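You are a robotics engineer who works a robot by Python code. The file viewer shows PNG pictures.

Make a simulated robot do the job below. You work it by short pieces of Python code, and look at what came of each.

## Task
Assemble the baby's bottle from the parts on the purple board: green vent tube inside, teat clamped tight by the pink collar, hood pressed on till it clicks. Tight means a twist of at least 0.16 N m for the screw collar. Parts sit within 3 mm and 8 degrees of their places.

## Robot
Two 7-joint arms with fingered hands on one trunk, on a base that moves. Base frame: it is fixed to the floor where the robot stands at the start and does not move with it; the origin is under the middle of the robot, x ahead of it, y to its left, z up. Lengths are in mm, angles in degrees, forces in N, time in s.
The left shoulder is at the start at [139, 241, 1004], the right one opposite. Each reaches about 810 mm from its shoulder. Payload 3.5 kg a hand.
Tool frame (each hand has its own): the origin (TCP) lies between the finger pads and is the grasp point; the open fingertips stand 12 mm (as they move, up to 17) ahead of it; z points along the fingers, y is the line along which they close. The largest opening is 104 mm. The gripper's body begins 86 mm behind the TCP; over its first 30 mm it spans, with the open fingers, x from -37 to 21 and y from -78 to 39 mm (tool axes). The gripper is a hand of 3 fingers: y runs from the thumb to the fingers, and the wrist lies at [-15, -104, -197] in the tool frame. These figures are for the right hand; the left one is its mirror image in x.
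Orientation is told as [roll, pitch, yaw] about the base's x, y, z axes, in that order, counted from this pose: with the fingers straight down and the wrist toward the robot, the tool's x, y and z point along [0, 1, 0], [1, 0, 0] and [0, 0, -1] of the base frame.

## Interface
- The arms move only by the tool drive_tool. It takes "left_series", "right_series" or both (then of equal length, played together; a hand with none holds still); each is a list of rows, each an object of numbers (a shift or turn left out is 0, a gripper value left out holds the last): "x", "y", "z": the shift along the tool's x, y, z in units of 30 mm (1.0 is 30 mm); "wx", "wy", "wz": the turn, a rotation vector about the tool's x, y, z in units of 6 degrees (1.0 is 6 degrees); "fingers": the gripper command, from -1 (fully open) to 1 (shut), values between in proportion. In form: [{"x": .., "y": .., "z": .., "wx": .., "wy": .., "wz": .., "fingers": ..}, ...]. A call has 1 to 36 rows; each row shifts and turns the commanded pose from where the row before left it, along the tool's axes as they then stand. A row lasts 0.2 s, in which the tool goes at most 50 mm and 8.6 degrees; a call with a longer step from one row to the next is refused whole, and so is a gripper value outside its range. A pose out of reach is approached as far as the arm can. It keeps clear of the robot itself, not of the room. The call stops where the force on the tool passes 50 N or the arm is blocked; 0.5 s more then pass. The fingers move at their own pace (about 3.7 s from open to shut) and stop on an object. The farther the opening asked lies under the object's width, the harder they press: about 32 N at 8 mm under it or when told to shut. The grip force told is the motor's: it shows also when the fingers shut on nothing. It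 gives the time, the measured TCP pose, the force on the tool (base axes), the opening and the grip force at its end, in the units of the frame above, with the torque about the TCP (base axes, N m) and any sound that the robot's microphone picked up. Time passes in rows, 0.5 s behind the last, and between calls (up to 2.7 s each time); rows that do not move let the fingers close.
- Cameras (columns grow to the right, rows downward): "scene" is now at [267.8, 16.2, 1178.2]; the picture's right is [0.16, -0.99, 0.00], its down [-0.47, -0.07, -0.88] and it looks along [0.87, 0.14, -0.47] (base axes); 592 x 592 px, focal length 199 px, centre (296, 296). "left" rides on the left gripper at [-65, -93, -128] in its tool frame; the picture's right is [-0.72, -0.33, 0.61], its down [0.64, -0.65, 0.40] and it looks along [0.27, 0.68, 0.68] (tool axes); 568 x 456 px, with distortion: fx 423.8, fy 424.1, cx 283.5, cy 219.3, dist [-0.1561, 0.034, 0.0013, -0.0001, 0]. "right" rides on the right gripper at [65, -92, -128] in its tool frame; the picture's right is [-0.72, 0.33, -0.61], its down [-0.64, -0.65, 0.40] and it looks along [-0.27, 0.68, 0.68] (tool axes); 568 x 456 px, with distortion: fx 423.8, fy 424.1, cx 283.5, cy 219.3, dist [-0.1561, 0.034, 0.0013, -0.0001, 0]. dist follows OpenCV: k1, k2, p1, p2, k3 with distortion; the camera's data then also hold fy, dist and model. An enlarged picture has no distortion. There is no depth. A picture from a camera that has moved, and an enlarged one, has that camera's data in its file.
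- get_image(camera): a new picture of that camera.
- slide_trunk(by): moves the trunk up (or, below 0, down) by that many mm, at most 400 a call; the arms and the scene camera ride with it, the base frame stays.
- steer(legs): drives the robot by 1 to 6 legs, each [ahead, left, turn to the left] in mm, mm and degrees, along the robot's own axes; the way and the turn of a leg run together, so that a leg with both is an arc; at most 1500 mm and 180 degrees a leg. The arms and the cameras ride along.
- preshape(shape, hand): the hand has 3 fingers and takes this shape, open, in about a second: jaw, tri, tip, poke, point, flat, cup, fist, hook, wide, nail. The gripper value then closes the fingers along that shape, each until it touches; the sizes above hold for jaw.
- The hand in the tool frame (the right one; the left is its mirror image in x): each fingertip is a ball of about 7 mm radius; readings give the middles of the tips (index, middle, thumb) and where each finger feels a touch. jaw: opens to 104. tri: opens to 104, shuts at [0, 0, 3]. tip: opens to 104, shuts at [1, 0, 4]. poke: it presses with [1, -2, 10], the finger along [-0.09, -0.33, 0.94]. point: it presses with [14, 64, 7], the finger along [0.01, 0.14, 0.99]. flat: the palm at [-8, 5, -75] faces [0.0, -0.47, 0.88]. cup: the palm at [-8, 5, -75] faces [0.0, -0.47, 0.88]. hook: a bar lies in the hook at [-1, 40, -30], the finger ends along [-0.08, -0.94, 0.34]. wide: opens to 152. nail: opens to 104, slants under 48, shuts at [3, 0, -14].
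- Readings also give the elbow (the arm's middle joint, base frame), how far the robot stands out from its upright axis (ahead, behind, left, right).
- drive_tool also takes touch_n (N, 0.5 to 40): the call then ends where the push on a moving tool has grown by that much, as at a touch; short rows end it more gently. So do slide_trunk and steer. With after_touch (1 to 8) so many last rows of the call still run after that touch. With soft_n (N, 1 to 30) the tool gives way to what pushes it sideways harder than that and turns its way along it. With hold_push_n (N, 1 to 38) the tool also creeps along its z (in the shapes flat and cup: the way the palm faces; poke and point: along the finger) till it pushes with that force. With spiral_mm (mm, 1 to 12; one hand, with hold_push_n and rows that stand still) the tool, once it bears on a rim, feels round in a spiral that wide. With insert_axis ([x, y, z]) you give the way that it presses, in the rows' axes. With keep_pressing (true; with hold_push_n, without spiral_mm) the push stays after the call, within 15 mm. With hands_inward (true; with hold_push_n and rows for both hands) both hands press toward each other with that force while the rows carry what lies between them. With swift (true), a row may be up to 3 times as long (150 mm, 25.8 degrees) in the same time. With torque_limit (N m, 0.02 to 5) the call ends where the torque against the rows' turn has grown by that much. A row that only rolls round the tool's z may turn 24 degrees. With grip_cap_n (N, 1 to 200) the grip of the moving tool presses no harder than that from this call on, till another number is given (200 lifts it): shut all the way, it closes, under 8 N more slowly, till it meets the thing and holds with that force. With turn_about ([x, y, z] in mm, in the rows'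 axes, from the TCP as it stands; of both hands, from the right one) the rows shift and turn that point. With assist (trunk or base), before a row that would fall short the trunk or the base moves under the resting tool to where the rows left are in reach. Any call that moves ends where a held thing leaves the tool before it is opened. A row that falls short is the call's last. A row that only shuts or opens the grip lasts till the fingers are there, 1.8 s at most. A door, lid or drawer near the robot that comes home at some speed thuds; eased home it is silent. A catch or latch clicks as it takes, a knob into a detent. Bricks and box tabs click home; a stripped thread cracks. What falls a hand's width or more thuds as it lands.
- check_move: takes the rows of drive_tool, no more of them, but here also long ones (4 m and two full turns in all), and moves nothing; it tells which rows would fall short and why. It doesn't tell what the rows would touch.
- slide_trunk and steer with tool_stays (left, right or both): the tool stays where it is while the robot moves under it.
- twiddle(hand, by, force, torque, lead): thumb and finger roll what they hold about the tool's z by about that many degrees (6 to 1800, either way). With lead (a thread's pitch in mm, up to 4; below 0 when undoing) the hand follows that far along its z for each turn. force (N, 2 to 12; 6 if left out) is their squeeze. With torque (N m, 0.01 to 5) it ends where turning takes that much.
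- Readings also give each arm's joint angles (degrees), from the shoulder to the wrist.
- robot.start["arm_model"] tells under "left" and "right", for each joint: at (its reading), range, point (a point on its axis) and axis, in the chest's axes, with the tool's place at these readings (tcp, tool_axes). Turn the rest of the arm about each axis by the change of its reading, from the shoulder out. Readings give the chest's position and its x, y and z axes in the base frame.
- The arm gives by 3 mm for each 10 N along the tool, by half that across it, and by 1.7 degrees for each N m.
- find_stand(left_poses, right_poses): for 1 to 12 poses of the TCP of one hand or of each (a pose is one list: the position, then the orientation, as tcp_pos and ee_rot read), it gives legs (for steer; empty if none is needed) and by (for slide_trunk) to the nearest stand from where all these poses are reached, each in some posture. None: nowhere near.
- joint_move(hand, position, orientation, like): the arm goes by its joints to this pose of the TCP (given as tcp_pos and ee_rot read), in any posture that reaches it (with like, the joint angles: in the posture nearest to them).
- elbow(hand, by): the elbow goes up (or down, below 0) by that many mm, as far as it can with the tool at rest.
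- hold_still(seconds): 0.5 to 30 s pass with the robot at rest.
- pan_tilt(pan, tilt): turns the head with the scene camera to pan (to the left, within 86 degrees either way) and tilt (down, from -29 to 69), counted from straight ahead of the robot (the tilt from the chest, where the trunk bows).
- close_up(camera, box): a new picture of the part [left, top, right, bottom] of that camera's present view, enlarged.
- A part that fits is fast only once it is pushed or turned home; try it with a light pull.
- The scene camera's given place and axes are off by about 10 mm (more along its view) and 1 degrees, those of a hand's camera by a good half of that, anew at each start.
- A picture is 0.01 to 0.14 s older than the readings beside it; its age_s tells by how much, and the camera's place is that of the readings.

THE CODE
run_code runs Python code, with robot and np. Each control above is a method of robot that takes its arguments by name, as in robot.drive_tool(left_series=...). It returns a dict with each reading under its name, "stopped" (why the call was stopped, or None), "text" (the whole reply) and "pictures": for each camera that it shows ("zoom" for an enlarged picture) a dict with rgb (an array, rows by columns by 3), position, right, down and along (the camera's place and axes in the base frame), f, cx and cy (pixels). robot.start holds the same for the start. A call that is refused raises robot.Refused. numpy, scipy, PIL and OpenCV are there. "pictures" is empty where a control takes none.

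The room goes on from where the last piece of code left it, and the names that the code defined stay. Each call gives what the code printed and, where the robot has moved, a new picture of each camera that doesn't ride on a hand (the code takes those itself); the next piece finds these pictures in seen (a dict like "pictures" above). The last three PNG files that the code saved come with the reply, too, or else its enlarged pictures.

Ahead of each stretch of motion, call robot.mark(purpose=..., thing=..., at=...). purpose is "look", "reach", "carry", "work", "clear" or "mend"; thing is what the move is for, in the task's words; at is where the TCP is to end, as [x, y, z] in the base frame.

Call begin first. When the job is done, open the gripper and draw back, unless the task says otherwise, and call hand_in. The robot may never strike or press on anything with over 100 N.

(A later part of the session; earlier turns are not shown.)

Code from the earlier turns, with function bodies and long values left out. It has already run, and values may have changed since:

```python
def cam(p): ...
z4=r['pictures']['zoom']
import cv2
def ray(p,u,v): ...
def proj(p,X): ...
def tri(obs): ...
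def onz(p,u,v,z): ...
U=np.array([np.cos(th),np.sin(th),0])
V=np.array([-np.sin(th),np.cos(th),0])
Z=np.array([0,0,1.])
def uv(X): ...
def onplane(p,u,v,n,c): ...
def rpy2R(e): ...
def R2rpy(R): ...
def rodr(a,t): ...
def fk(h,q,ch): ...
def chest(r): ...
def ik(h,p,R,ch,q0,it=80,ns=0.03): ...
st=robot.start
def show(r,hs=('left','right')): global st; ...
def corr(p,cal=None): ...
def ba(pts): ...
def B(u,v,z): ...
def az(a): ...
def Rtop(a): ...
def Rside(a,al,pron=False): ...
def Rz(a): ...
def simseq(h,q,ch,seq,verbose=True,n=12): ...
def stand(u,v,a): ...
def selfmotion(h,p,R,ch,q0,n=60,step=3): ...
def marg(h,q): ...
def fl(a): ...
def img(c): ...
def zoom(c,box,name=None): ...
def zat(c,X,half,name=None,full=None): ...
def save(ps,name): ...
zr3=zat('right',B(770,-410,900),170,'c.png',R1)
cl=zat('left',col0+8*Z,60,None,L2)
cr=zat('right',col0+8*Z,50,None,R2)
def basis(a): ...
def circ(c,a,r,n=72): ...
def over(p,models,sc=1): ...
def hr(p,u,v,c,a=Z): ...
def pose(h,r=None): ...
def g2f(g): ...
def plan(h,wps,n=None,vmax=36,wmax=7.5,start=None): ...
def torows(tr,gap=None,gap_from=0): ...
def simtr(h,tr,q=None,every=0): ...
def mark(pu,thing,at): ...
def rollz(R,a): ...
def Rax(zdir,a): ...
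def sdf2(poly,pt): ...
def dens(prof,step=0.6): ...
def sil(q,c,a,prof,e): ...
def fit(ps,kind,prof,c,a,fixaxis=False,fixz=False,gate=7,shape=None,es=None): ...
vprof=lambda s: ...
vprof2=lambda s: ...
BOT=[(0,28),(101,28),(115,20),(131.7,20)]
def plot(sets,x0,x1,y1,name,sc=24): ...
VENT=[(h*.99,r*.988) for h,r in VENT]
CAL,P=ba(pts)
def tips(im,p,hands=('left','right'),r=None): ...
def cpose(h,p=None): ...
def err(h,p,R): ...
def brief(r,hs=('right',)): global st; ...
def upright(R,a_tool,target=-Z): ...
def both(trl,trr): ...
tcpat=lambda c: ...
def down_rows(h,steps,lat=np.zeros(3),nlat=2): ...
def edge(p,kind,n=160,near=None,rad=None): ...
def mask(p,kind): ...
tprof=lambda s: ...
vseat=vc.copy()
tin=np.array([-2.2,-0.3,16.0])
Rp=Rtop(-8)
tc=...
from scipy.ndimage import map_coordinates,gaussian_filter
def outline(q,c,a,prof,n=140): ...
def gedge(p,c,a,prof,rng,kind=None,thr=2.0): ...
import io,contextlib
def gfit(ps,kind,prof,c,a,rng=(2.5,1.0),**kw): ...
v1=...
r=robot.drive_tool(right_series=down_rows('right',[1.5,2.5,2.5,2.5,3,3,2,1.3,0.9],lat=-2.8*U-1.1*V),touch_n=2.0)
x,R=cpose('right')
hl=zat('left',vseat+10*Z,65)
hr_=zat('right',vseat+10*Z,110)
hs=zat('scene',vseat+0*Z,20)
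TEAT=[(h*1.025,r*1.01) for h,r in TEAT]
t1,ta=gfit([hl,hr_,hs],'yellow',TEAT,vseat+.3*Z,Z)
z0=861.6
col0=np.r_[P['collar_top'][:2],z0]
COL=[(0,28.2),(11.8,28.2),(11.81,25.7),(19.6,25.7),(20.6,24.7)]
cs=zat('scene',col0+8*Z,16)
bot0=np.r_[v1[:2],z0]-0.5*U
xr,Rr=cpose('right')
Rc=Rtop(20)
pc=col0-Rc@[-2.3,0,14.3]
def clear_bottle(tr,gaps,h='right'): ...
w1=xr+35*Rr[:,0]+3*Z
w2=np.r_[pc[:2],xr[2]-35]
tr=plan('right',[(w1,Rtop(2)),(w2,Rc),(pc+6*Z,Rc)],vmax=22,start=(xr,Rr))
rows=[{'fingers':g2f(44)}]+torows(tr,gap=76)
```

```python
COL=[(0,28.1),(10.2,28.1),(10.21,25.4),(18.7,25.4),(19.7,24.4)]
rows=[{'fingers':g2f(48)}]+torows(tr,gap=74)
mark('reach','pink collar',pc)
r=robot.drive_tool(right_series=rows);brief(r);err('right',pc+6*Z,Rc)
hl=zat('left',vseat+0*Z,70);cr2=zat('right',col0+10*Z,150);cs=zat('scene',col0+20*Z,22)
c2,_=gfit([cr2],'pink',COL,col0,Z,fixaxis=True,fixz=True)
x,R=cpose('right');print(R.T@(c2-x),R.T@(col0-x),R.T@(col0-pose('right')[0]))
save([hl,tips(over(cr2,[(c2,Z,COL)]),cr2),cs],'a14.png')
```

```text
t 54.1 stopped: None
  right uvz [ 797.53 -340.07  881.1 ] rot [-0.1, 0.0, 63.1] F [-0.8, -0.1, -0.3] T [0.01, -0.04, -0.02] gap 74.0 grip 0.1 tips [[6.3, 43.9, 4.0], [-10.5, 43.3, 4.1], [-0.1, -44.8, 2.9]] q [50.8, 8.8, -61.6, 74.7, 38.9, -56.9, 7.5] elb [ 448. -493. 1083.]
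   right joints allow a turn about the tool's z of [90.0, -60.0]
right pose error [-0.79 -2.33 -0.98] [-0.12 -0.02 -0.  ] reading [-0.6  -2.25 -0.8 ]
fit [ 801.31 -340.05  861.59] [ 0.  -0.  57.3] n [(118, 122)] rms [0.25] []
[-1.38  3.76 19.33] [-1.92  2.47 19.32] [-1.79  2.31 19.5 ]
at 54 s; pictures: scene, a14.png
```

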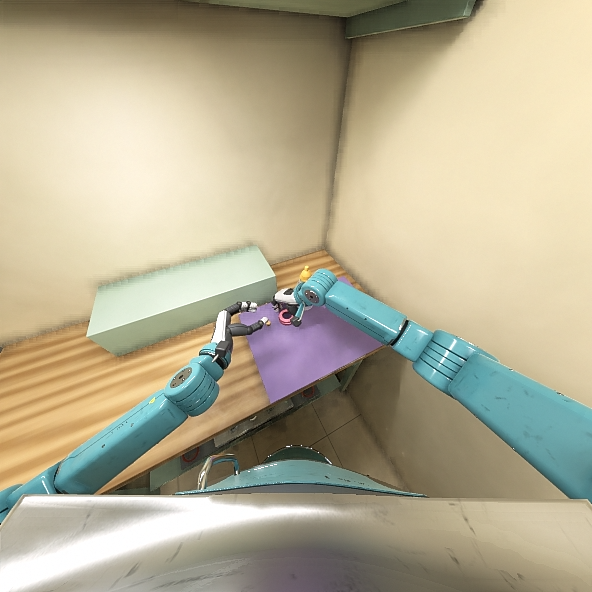

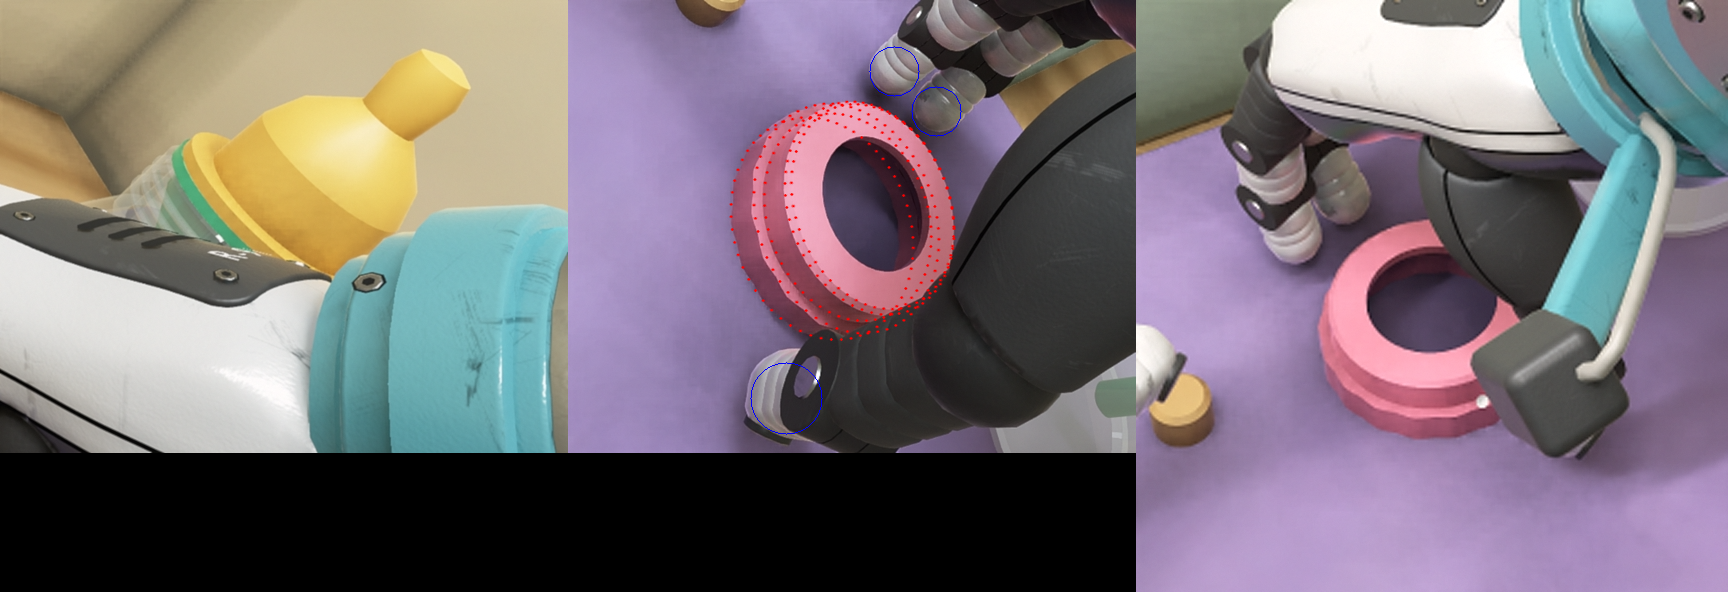

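```python
mark('reach','pink collar',pc)
r=robot.drive_tool(right_series=[{'y':1.4/30,'z':3/30,'fingers':g2f(64)},{'y':1.0/30,'z':2.3/30},{'z':1.3/30},{'fingers':1.0},{}],grip_cap_n=16);brief(r)
cr2=zat('right',col0+10*Z,150);cs=zat('scene',col0+20*Z,22)
c2,a2=gfit([cr2,cs],'pink',COL,col0,Z)
x,R=cpose('right');print(R.T@(c2-x),R.T@(col0-x),R.T@(col0-pose('right')[0]))
save([tips(over(cr2,[(c2,a2,COL)]),cr2),cs],'a15.png')
```

```text
t 56.1 stopped: None
  right uvz [ 801.73 -337.02  874.8 ] rot [-0.1, 0.0, 63.1] F [-0.2, -0.2, -0.7] T [0.01, -0.01, 0.0] gap 49.5 grip 16.2 tips [[6.5, 32.0, 3.8], [-10.7, 33.5, 4.1], [-0.6, -31.7, 3.1]] q [50.7, 7.8, -61.8, 72.6, 38.7, -55.7, 6.9] elb [ 449. -490. 1082.]
   left_mean force [0.23, 0.25, 0.34]
   right_mean force [0.33, 0.6, 0.15]
   right_touch [[4.0, 27.7, 3.7], [-10.7, 28.9, 4.6], [0.2, -26.3, 2.8]]
   right joints allow a turn about the tool's z of [80.0, -50.0]
fit [ 802.3  -339.36  862.92] [ 0.33 -8.19 56.71] n [(71, 78), (74, 77)] rms [0.38, 0.37] []
[-1.15  1.21 12.11] [-2.   -1.24 13.43] [-3.21 -2.72 13.21]
at 56 s; pictures: scene, a15.png
```

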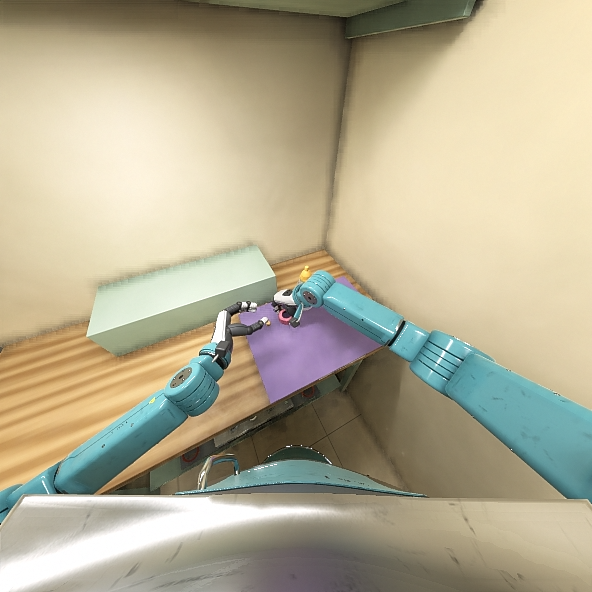

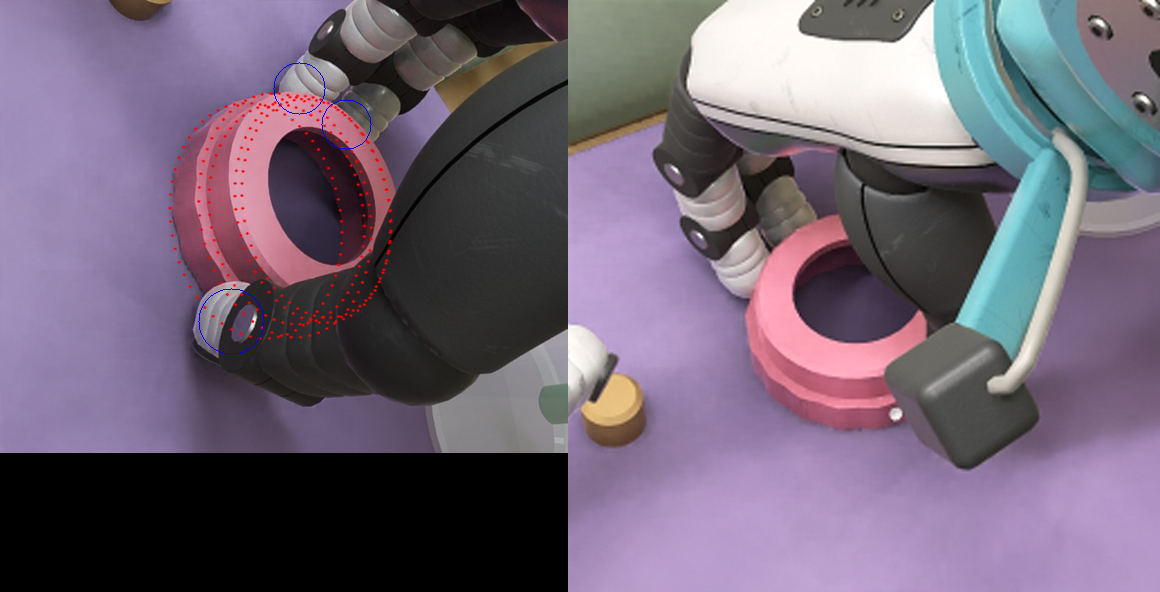

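```python
xr,Rr=cpose('right');cin=np.array([-2.2,1.0,13.2])
top=vseat[2]+43.2
Ro=Rtop(52);po=np.r_[bot0[:2],top+7]-Ro@cin
trr=plan('right',[(xr+60*Z,Rr),(np.r_[xr[:2]+0.1*(po-xr)[:2],po[2]-22],Rtop(24)),(np.r_[xr[:2]+0.55*(po-xr)[:2],po[2]+3],Rtop(40)),(po,Ro)],vmax=24,start=(xr,Rr));qr=simtr('right',trr)
print(np.round([uv(p+R@cin) for p,R in trr]));print(clear_bottle(trr,[52]*40))
xl,Rl=cpose('left');Rb=Rside(-74,20);pb=bot0+56*Z-Rb@[2.5,0.3,1.5]
trl=plan('left',[(pb-70*Rb[:,2],Rb),(pb,Rb)],vmax=24,start=(xl,Rl));simtr('left',trl)
d=7;rl=[{} for i in range(d)]+torows(trl,gap=82);rr=torows(trr);n=max(len(rl),len(rr));rl+=[{}]*(n-len(rl));rr+=[{}]*(n-len(rr));print(n)
print(robot.check_move(left_series=rl,right_series=rr)['text'])
ps_=po-62*Z
simseq('right',qr,chest(st),[('on',ps_,Ro),('turn',ps_,Rtop(-65)),('back',ps_,Rtop(52)),('turn',ps_,Rtop(-65)),('back',ps_,Rtop(52)),('turn',ps_,Rtop(-65))],n=24);
```

```text
sim right: rows 13 err 0.0 minv -532 minz 1072 marg 31 q [ 74.   9. -50.  55.  77. -79. -44.] elb [ 501. -525. 1195.]
[[ 802. -340.  862.]
 [ 802. -340.  870.]
 [ 802. -340.  887.]
 [ 802. -340.  910.]
 [ 803. -340.  932.]
 [ 803. -341.  957.]
 [ 803. -343.  981.]
 [ 804. -345. 1003.]
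 [ 805. -349. 1021.]
 [ 809. -359. 1035.]
 [ 815. -379. 1046.]
 [ 821. -399. 1046.]
 [ 826. -415. 1045.]
 [ 829. -424. 1044.]]
[25. 27. 32. 35. 44. 50. 56. 57. 61. 55. 39. 25. 22. 24.]
sim left: rows 11 err 0.0 minv -269 minz 974 marg 19 q [ 24.   2. -46.  76. -49. -38. 147.] elb [ 575.  -10. 1004.]
18
every row is in reach
left fingertips at the last pose, as now bent (base frame): [[914.0, 275.0, 925.0], [910.0, 278.0, 909.0], [884.0, 230.0, 920.0]]
right fingertips at the last pose, as now bent (base frame): [[884.0, 286.0, 1052.0], [901.0, 289.0, 1052.0], [896.0, 223.0, 1053.0]]
on           err   0.0 minv  -525 marg   31 q [ 69.   8. -51.  51.  76. -73. -49.] elb [ 495. -517. 1169.] wr [ 774. -515. 1192.]
turn         err   0.0 minv  -538 marg   13 q [  63.   -7.  -55.   63.    6. -102.   82.] elb [ 514. -440. 1143.] wr [ 769. -335. 1192.]
back         err   0.0 minv  -539 marg   14 q [ 70.   8. -53.  51.  77. -73. -49.] elb [ 495. -519. 1172.] wr [ 774. -515. 1192.]
turn         err   0.0 minv  -542 marg   13 q [  65.   -6.  -57.   63.    8. -102.   84.] elb [ 515. -444. 1147.] wr [ 769. -335. 1192.]
back         err   0.0 minv  -543 marg   14 q [ 70.   9. -55.  51.  79. -72. -49.] elb [ 495. -521. 1174.] wr [ 774. -515. 1192.]
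turn         err   0.0 minv  -545 marg   13 q [  66.   -5.  -59.   63.   11. -102.   85.] elb [ 516. -448. 1151.] wr [ 769. -335. 1192.]
at 56 s; pictures: scene
```

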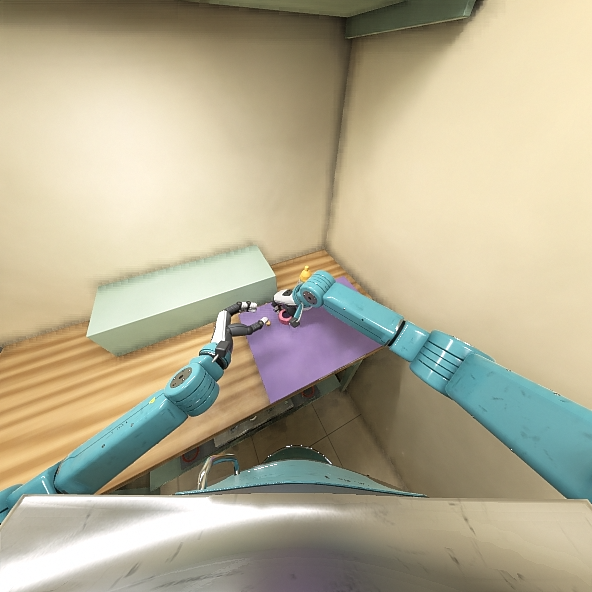

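```python
d=8;rl=[{} for i in range(d-2)]+[{'fingers':g2f(82)},{}]+torows(trl,gap=82);rr=torows(trr);n=max(len(rl),len(rr));rl+=[{}]*(n-len(rl));rr+=[{}]*(n-len(rr))
mark('carry','pink collar',po-66*Z)
r=robot.drive_tool(left_series=rl,right_series=rr);brief(r,('left','right'));err('left',pb,Rb);err('right',po,Ro)
x,R=cpose('right');cc=x+R@cin
Lf=img('left');hl=zat('left',vseat+25*Z,170,full=Lf);hr_=zat('right',vseat+40*Z,160);hs=zat('scene',vseat-25*Z,32)
save([over(p,[(cc,Z,COL),(vseat,Z,TEAT)]) for p in (hl,hr_,hs)],'a16.png');save([tips(over(Lf,[(bot0,Z,BOT)]),Lf),tips(over(hs,[(bot0,Z,BOT)]),hs)],'b16.png')
xl,Rl=cpose('left');print(Rl.T@(bot0+56*Z-xl),Rl.T@(bot0+56*Z-pose('left')[0]))
```

```text
t 60.3 stopped: None
  left uvz [ 828.25 -423.55  922.  ] rot [-69.8, 0.0, 59.0] F [0.1, -1.2, -0.2] T [0.02, 0.02, -0.03] gap 82.4 grip 0.0 tips [[-6.1, 47.2, 4.2], [10.7, 48.6, 3.7], [-0.4, -48.6, 2.9]] q [24.3, 1.4, -44.9, 76.5, -48.2, -37.6, 145.6] elb [ 569.  -12. 1005.]
  right uvz [ 826.42 -423.89 1057.7 ] rot [0.0, -0.2, 95.0] F [0.1, -0.1, -0.7] T [-0.01, 0.04, 0.01] gap 48.7 grip 16.8 tips [[6.5, 32.0, 3.8], [-10.2, 32.9, 3.7], [-0.6, -31.7, 3.1]] q [74.4, 8.1, -49.0, 54.4, 76.5, -79.3, -44.3] elb [ 500. -522. 1198.]
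   right_touch [[4.1, 27.9, 4.0], [-10.8, 29.2, 4.0], [-0.7, -26.5, 2.9]]
   left joints allow a turn about the tool's z of [30.0, -80.0]
   right joints allow a turn about the tool's z of [150.0, -20.0]
left pose error [-0.8  -0.9  -0.24] [0.21 0.2  0.04] reading [-0.06 -0.6   1.54]
right pose error [ 1.3  -0.38  2.39] [ 0.12 -0.09  0.05] reading [ 0.31 -0.89  0.9 ]
[2.19 1.48 1.64] [4.03 0.84 1.8 ]
at 60 s; pictures: scene, a16.png, b16.png
```

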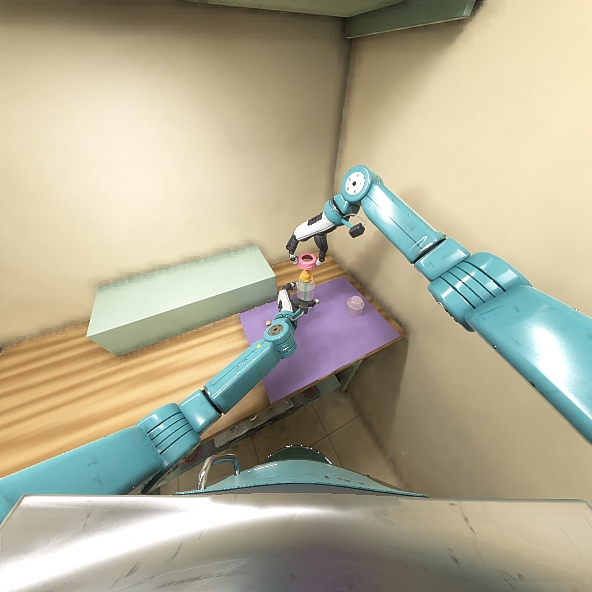

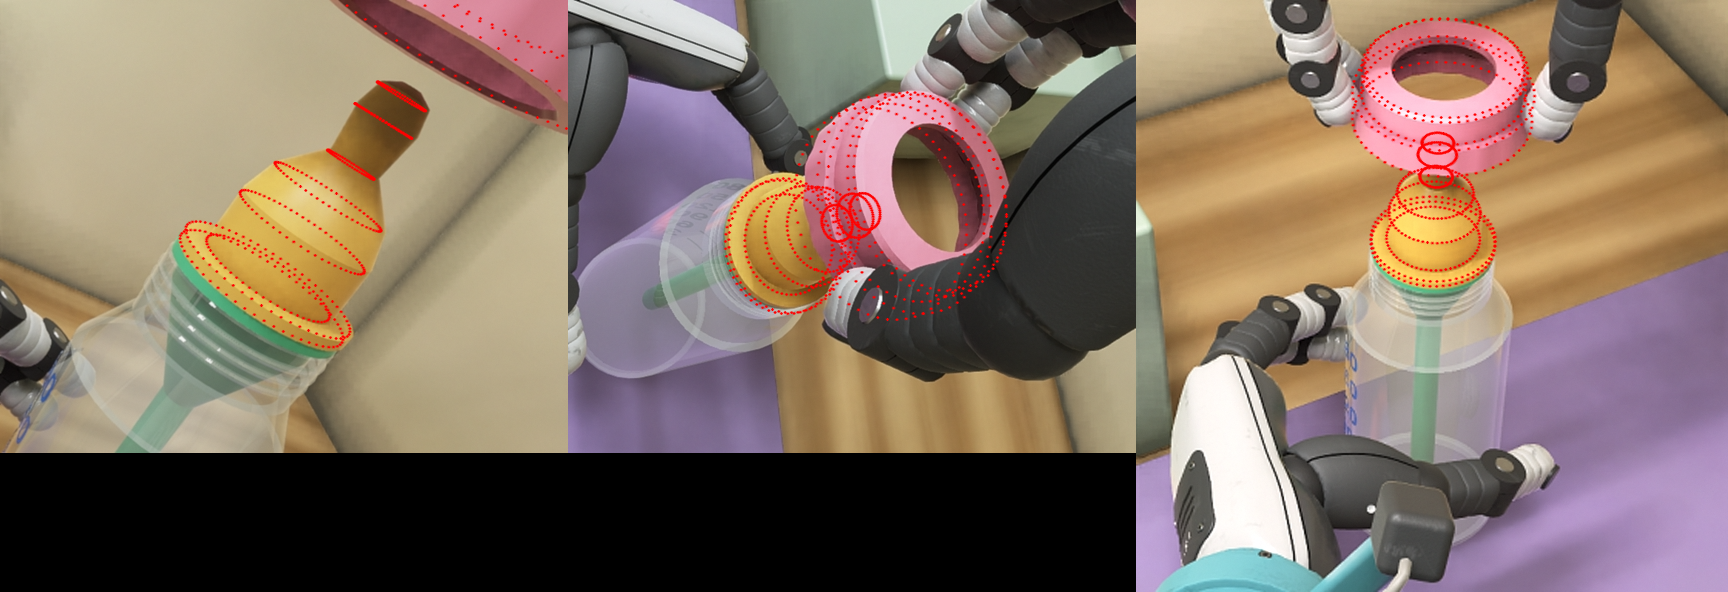

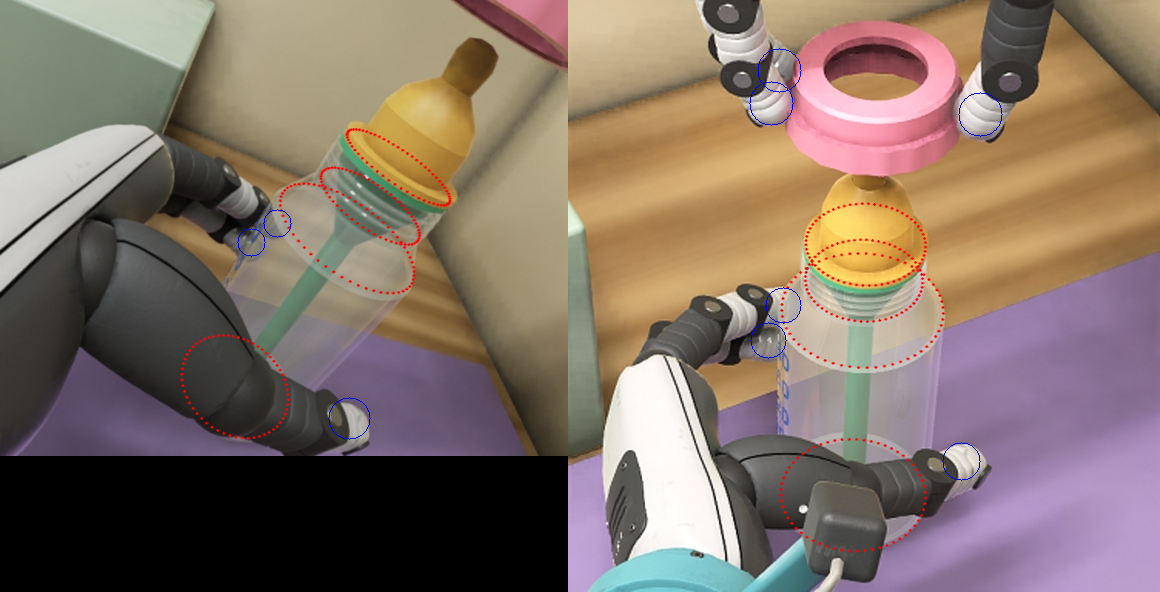

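```python
mark('carry','pink collar',po-66*Z)
rr=down_rows('right',[4,7,7,5,3,0,0],lat=0.5*V)
rl=[{'y':0.8/30,'fingers':g2f(66)},{'fingers':1.0},{},{},{},{},{}]
r=robot.drive_tool(left_series=rl,right_series=rr,grip_cap_n=20);brief(r,('left','right'))
x,R=cpose('right');cc=x+R@cin
hl=zat('left',vseat+20*Z,150);hr_=zat('right',vseat+25*Z,150);hs=zat('scene',vseat+15*Z,20)
t1,ta=gfit([hl,hr_,hs],'yellow',TEAT,vseat,Z)
c1,ca=gfit([hl,hr_,hs],'pink',COL,cc,Z)
save([over(p,[(c1,ca,COL),(t1,ta,TEAT)]) for p in (hl,hr_,hs)],'a17.png');save([hl,hr_,hs],'b17.png')
```

```text
t 62.1 stopped: None
  left uvz [ 828.1  -423.41  921.8 ] rot [-69.7, 0.1, 59.0] F [-0.4, -0.2, 0.0] T [0.03, -0.01, -0.01] gap 49.7 grip 20.4 tips [[-5.8, 30.9, 3.9], [10.9, 32.4, 4.0], [0.4, -34.6, 3.2]] q [24.3, 1.4, -44.9, 76.5, -48.1, -37.7, 145.5] elb [ 569.  -12. 1005.]
  right uvz [ 825.74 -422.72 1029.  ] rot [0.0, -0.2, 95.0] F [-0.5, 0.6, 0.2] T [0.0, 0.01, -0.06] gap 47.5 grip 19.8 tips [[5.7, 31.7, 3.7], [-10.2, 32.9, 3.7], [-0.6, -31.7, 3.1]] q [71.9, 7.9, -49.3, 53.7, 75.7, -77.0, -46.1] elb [ 497. -518. 1181.]
   left_mean force [-0.08, 0.12, -0.14]
   left_touch [[-5.9, 26.4, 2.6], [10.5, 27.7, 5.0], [-0.3, -29.4, 2.3]]
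   right_mean force [0.19, -0.14, 0.09]
   right_touch [[4.4, 26.8, 3.8], [-10.6, 28.0, 4.1], [0.1, -26.9, 3.2]]
   left joints allow a turn about the tool's z of [30.0, -90.0]
   right joints allow a turn about the tool's z of [150.0, -20.0]
fit [ 825.92 -421.75  994.08] [-0.16  0.86 57.29] n [(84, 84), (86, 89), (93, 97)] rms [0.25, 0.29, 0.27] []
fit [ 830.25 -424.28 1017.58] [ 0.3  -0.33 57.3 ] n [(127, 127), (86, 86), (119, 124)] rms [0.31, 0.25, 0.29] []
at 62 s; pictures: scene, a17.png, b17.png
```

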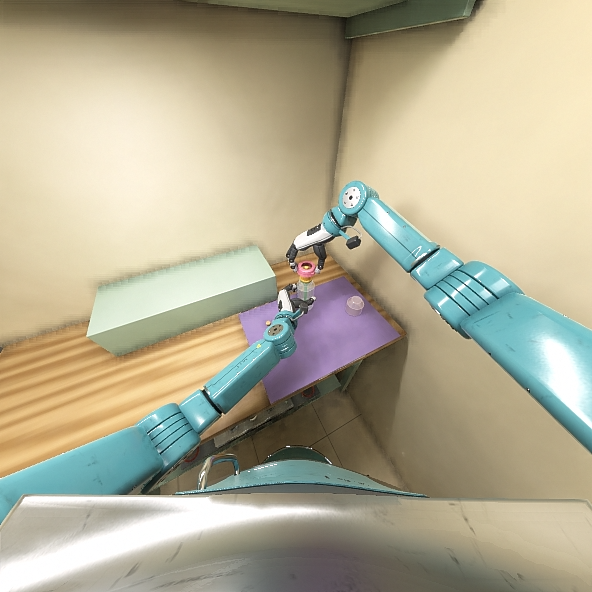

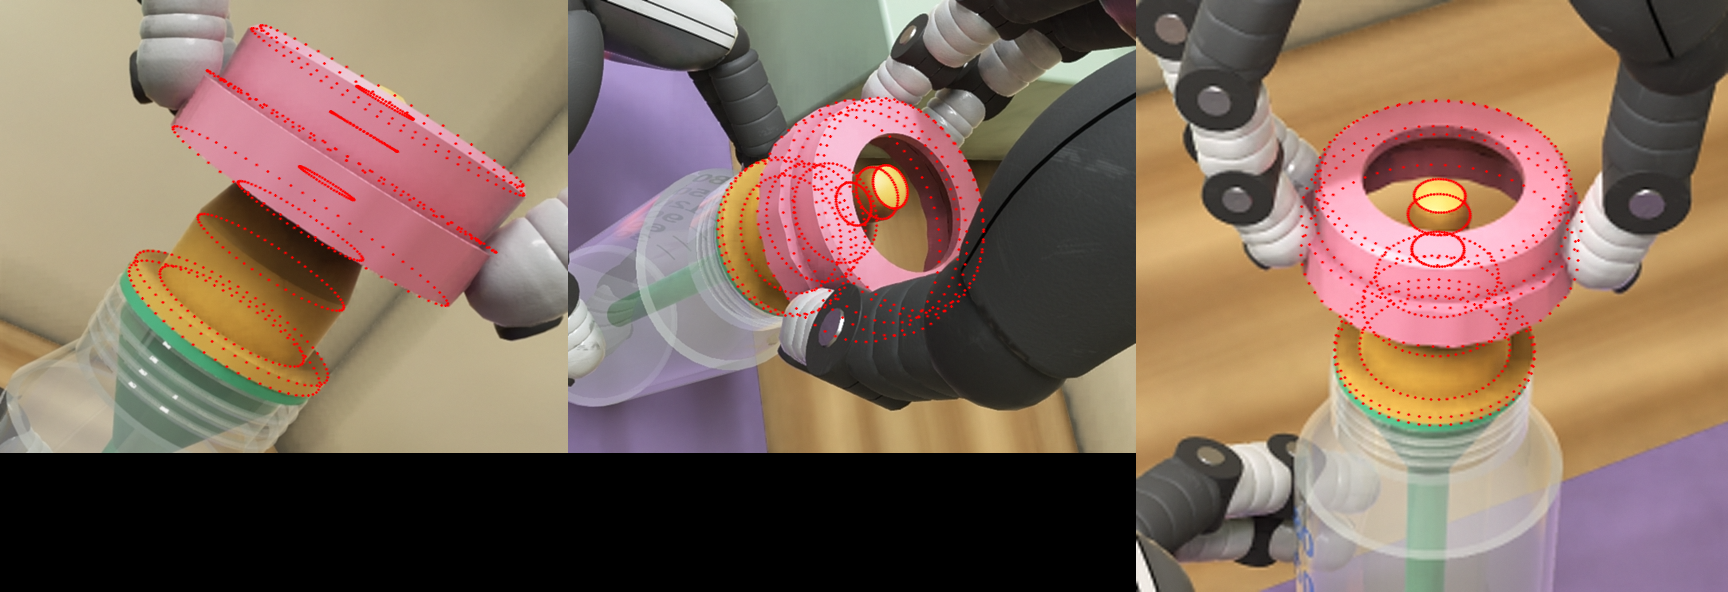

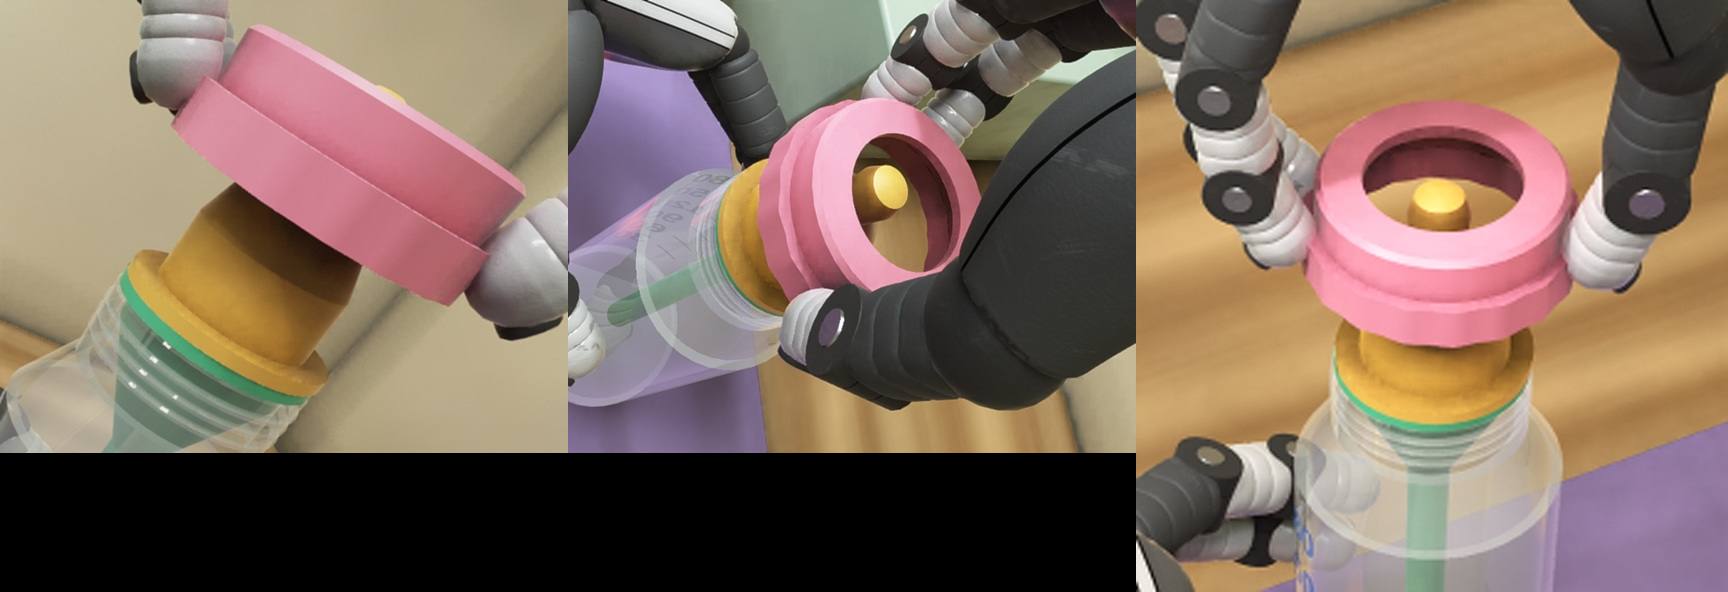

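```python
lat=(t1-c1)*[1,1,0]
mark('carry','pink collar',po-66*Z+lat)
r=robot.drive_tool(right_series=down_rows('right',[2.5,5,5,3],lat=lat,nlat=2));brief(r)
x2,R=cpose('right');cc=c1+x2-x
hl=zat('left',vseat+15*Z,150);hr_=zat('right',vseat+20*Z,150);hs=zat('scene',vseat+15*Z,20)
t1,ta=gfit([hl,hr_,hs],'yellow',TEAT,t1,ta)
c1,ca=gfit([hl,hr_,hs],'pink',COL,cc,Z);print(uv(t1-c1),R.T@(c1-x2));x=x2
save([hl,hr_,hs],'b18.png')
```

```text
t 63.3 stopped: None
  right uvz [ 823.02 -419.77 1014.2 ] rot [0.0, -0.2, 94.9] F [-0.1, -0.5, 0.1] T [0.0, 0.04, -0.02] gap 47.5 grip 19.9 tips [[5.7, 31.7, 3.7], [-10.2, 32.9, 3.7], [-0.6, -31.7, 3.1]] q [69.7, 8.5, -49.6, 55.3, 75.0, -75.8, -46.0] elb [ 494. -521. 1172.]
   left_touch [[-5.2, 26.2, 2.6], [10.9, 27.1, 5.1], [0.1, -30.4, 2.1]]
   right_touch [[5.1, 26.6, 3.6], [-11.3, 28.8, 3.9], [0.7, -27.2, 2.8]]
   right joints allow a turn about the tool's z of [150.0, -20.0]
fit [ 825.68 -422.27  994.28] [-2.08  1.53 57.24] n [(92, 94), (50, 62), (57, 58)] rms [0.22, 0.51, 0.23] []
fit [ 826.02 -421.71 1001.08] [ 0.22 -0.13 57.3 ] n [(118, 124), (70, 73), (113, 117)] rms [0.39, 0.53, 0.28] []
[-0.34 -0.56 -6.8 ] [-4.47  1.81 14.17]
at 63 s; pictures: scene, b18.png
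```

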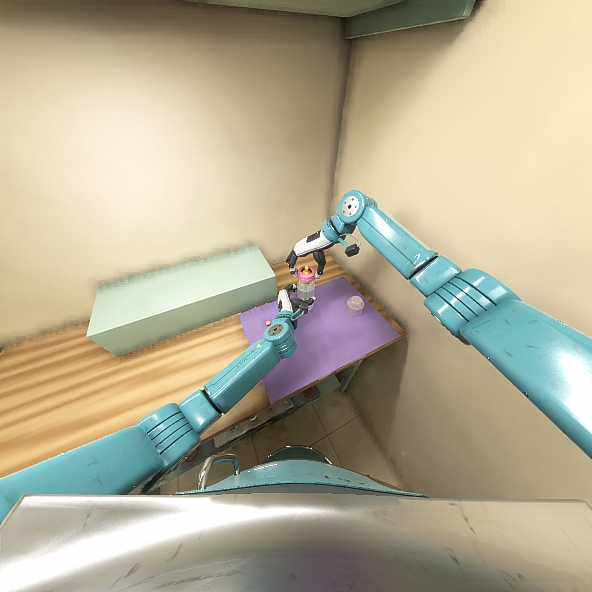

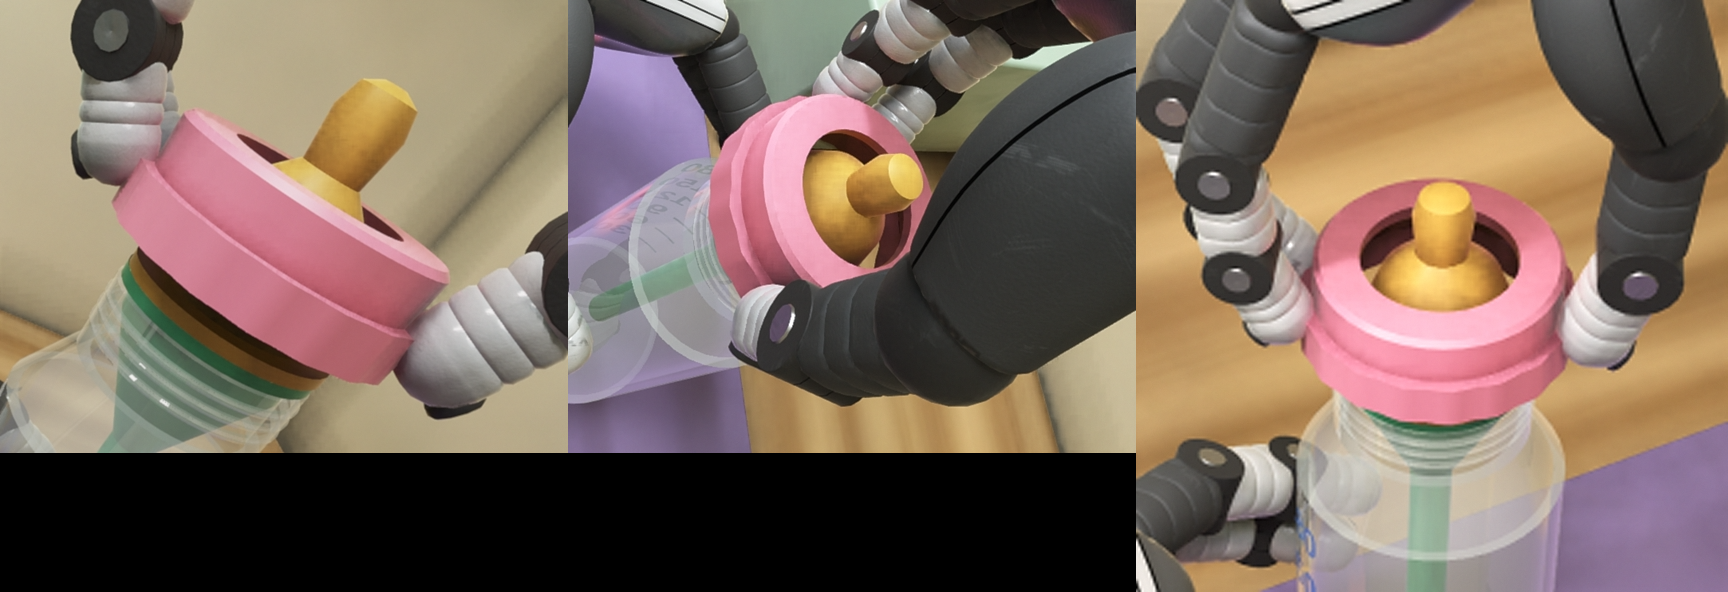

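```python
mark('carry','pink collar',x-17*Z)
r=robot.drive_tool(right_series=down_rows('right',[3,3,2.5,2]+[1.5]*9),touch_n=3.0);brief(r,('left','right'))
def lookc(name,guess=None,show_=True):
    global x,c1,ca,hl,hr_,hs
    x2,R=cpose('right');cc=c1+(x2-x)*[0,0,1] if guess is None else guess
    hl=zat('left',vseat+5*Z,150);hr_=zat('right',vseat+10*Z,150);hs=zat('scene',vseat+5*Z,20)
    ps=[p for p in (hl,hr_,hs) if len(gedge(p,cc,Z,COL,2.5,'pink'))>25]
    c1,ca=gfit(ps,'pink',COL,cc,Z);print('tcp',uv(x2),'collar in tool',R.T@(c1-x2));x=x2
    save([hl,hr_,hs],name)
lookc('b19.png')
```

```text
t 65.9 stopped: stopped in row 10 (right hand): the force on the tool changed by as much as was asked; the commanded pose now lies on the row's line, as far along as the tool got
  left uvz [ 828.03 -423.48  922.2 ] rot [-69.7, 0.1, 59.1] F [-0.2, 0.4, 0.0] T [-0.06, 0.05, -0.03] gap 47.7 grip 20.2 tips [[-6.2, 30.6, 3.9], [11.5, 32.3, 4.0], [0.5, -34.7, 3.1]] q [24.3, 1.4, -44.9, 76.6, -47.9, -37.7, 145.3] elb [ 569.  -12. 1005.]
  right uvz [ 823.07 -419.27  998.2 ] rot [0.0, -0.1, 95.0] F [1.2, -1.6, 0.4] T [-0.08, 0.02, -0.01] gap 47.2 grip 19.9 tips [[5.2, 31.0, 4.2], [-10.4, 32.4, 3.4], [-0.6, -31.7, 3.1]] q [68.5, 8.0, -49.8, 54.0, 74.5, -74.5, -47.5] elb [ 493. -519. 1167.]
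   left_touch [[-6.5, 26.4, 3.5], [10.8, 26.6, 5.8], [0.8, -30.2, 1.7]]
   right_touch [[3.5, 27.6, 4.5], [-10.6, 27.8, 3.8], [0.2, -28.2, 2.9]]
   right joints allow a turn about the tool's z of [150.0, -20.0]
   stopped in row 10 (right hand) the force on the tool changed by as much as was asked; the commanded pose now lies on the row's line, as far along as the tool got
fit [ 825.18 -421.24  986.51] [ 0.65  0.2  57.3 ] n [(99, 99), (71, 72), (112, 113)] rms [0.24, 0.49, 0.3] []
tcp [ 822.01 -420.34  999.16] collar in tool [-3.05  1.22 12.65]
at 66 s; pictures: scene, b19.png
```

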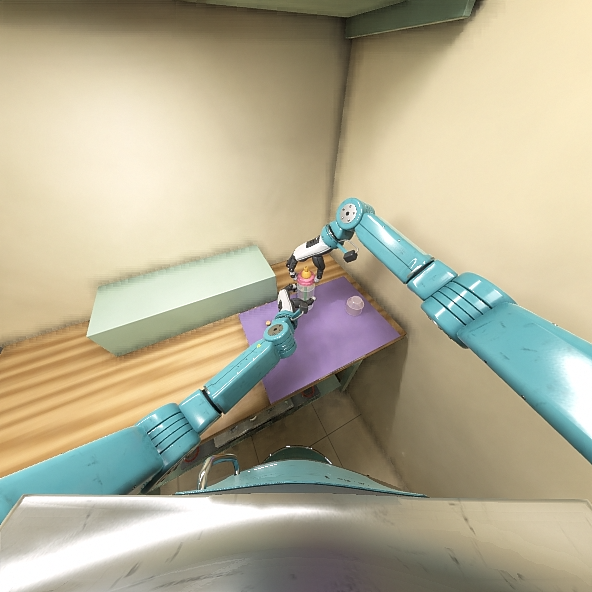

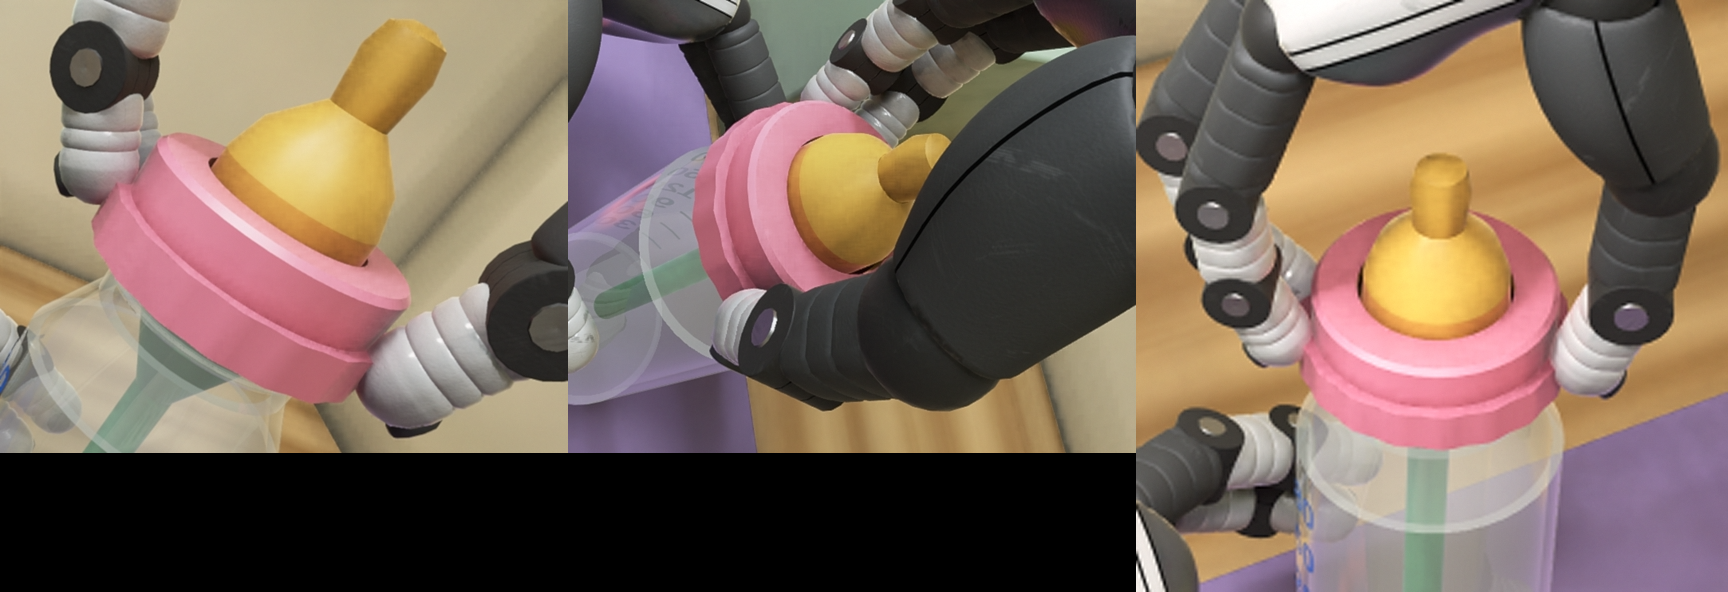

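```python
cax=[-2.8,1.0,0.0]
mark('work','pink collar',x-1*Z)
steps=[6,10,13,14,14,14,14,13,11,7]
r=robot.drive_tool(right_series=[{'wz':s/6} for s in steps],turn_about=cax,hold_push_n=4,torque_limit=0.2);brief(r,('left','right'))
lookc('b20.png')
```

```text
t 68.4 stopped: None
  left uvz [ 828.78 -422.68  921.4 ] rot [-69.6, 0.1, 59.1] F [-0.6, 1.5, 0.1] T [-0.02, 0.05, -0.01] gap 47.1 grip 19.8 tips [[-6.2, 30.6, 3.9], [11.9, 32.2, 4.3], [0.7, -34.4, 3.2]] q [24.3, 1.5, -44.9, 76.7, -47.8, -37.8, 145.3] elb [ 569.  -12. 1005.]
  right uvz [ 828.02 -418.96  997.5 ] rot [0.6, -0.3, -21.1] F [0.8, -1.1, 2.9] T [-0.06, -0.1, 0.04] gap 46.9 grip 20.0 tips [[6.0, 30.9, 4.1], [-10.9, 33.3, 3.5], [-1.7, -32.1, 2.9]] q [62.2, -8.2, -52.0, 62.9, 2.0, -102.0, 80.0] elb [ 513. -434. 1139.]
   left_touch [[-6.0, 25.8, 3.3], [10.9, 27.1, 4.9], [1.5, -30.2, 1.7]]
   right_touch [[5.2, 26.6, 4.0], [-11.7, 27.6, 3.8], [-1.0, -26.9, 3.2]]
   right joints allow a turn about the tool's z of [30.0, -130.0]
fit [ 825.7  -421.94  985.11] [ 0.08  0.21 57.3 ] n [(59, 59), (62, 66), (57, 59)] rms [0.18, 0.49, 0.39] []
tcp [ 829.79 -418.92  997.01] collar in tool [-5.13  0.86 11.85]
at 68 s; pictures: scene, b20.png
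```

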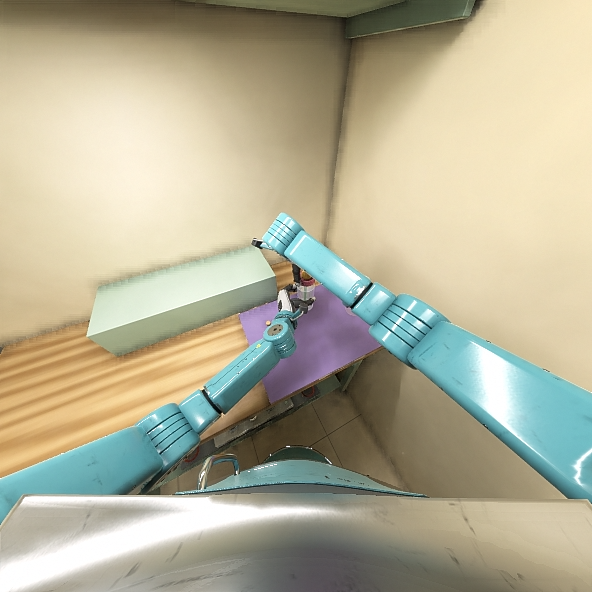

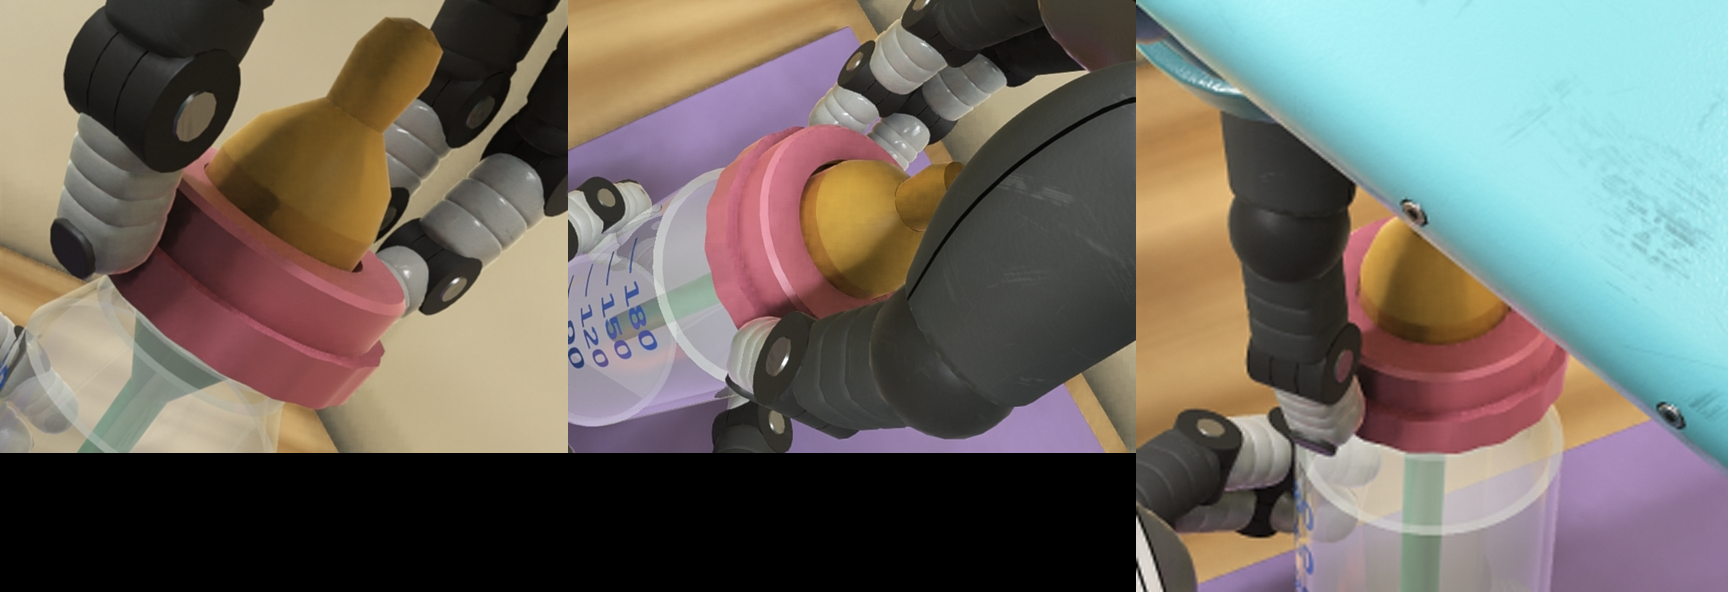

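```python
axis0=np.r_[B(825.6,-421.7,0)[:2],0]
def wind_back(a_to=52,cap=20):
    p,R=cpose('right');p=(p+pose('right')[0])/2;ang=43+a_to-R2rpy(R)[2];Q=Rz(ang)
    pt=axis0-(Q@R)@[-2.6,0.8,0];piv=np.linalg.solve(np.eye(2)-Q[:2,:2],pt[:2]-Q[:2,:2]@p[:2]);pv=R.T@(np.r_[piv,p[2]]-p)
    n=int(np.ceil(ang/22))+1;w=np.minimum(1,np.minimum(np.arange(1,n+1),np.arange(n,0,-1))/1.8);w=w/w.sum()*ang
    rows=[{'fingers':g2f(63)}]+[{'wz':-float(s)/6} for s in w]+[{'fingers':1.0}]
    r=robot.drive_tool(right_series=rows,turn_about=[float(pv[0]),float(pv[1]),0.0],grip_cap_n=cap);print('pivot',pv,'ang',ang);brief(r);return r
def stroke(steps,lim=0.2,push=3):
    r=robot.drive_tool(right_series=[{'wz':s/6} for s in steps],turn_about=cax,hold_push_n=push,torque_limit=lim);brief(r,('left','right'));return r
cax=[-2.6,0.8,0.0]
mark('work','pink collar',x-1*Z)
r=wind_back()
if r['stopped'] is None and 44<r['right_finger_gap']<53 and all(t is not None and len(t)==3 for t in r['right_touch']):
    r=stroke(steps)
lookc('b21.png')
```

```text
pivot [-3.31  1.41 -0.03] ang 116.03922405404008
t 72.5 stopped: None
  right uvz [ 821.31 -419.4   995.8 ] rot [0.4, -0.2, 95.1] F [-0.5, 0.4, -0.6] T [0.01, 0.02, 0.02] gap 47.8 grip 19.6 tips [[6.6, 29.9, 4.8], [-10.6, 31.8, 4.6], [-0.3, -33.0, 3.0]] q [70.4, 9.7, -55.6, 53.8, 80.0, -71.6, -47.3] elb [ 490. -526. 1171.]
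   left_touch [[-6.8, 26.2, 3.1], [11.2, 26.4, 4.8], [-0.2, -30.4, 2.3]]
   right_touch [[5.6, 25.9, 4.1], [-11.5, 27.5, 4.4], [0.0, -28.1, 3.0]]
   right joints allow a turn about the tool's z of [150.0, -20.0]
t 75.0 stopped: None
  left uvz [ 827.89 -421.44  921.5 ] rot [-69.8, 0.0, 59.1] F [-3.4, -0.9, -0.5] T [0.11, 0.02, -0.03] gap 47.4 grip 19.6 tips [[-6.5, 28.6, 4.0], [10.8, 31.5, 4.2], [0.1, -35.5, 3.4]] q [24.2, 1.5, -45.0, 77.0, -47.9, -37.9, 145.2] elb [ 573.  -11. 1002.]
  right uvz [ 827.44 -418.55  993.3 ] rot [0.6, -0.6, -21.2] F [2.6, 0.3, 3.4] T [-0.08, -0.16, 0.05] gap 45.9 grip 20.3 tips [[6.6, 29.9, 4.8], [-10.6, 31.8, 4.6], [-0.3, -33.0, 3.0]] q [64.7, -5.9, -58.1, 63.5, 8.5, -101.7, 84.4] elb [ 512. -444. 1144.]
   left_touch [[-6.4, 25.0, 2.5], [11.2, 26.0, 4.4], [0.1, -30.9, 1.4]]
   right_touch [[4.8, 25.6, 4.5], [-10.9, 26.7, 4.3], [-0.5, -27.5, 3.4]]
   right joints allow a turn about the tool's z of [30.0, -130.0]
fit [ 824.31 -422.02  985.88] [-0.55  0.34 57.3 ] n [(54, 58), (64, 64), (26, 30)] rms [0.33, 0.24, 0.48] []
tcp [ 827.55 -418.98  994.98] collar in tool [-4.33  1.24  9.07]
at 75 s; pictures: scene, b21.png
```

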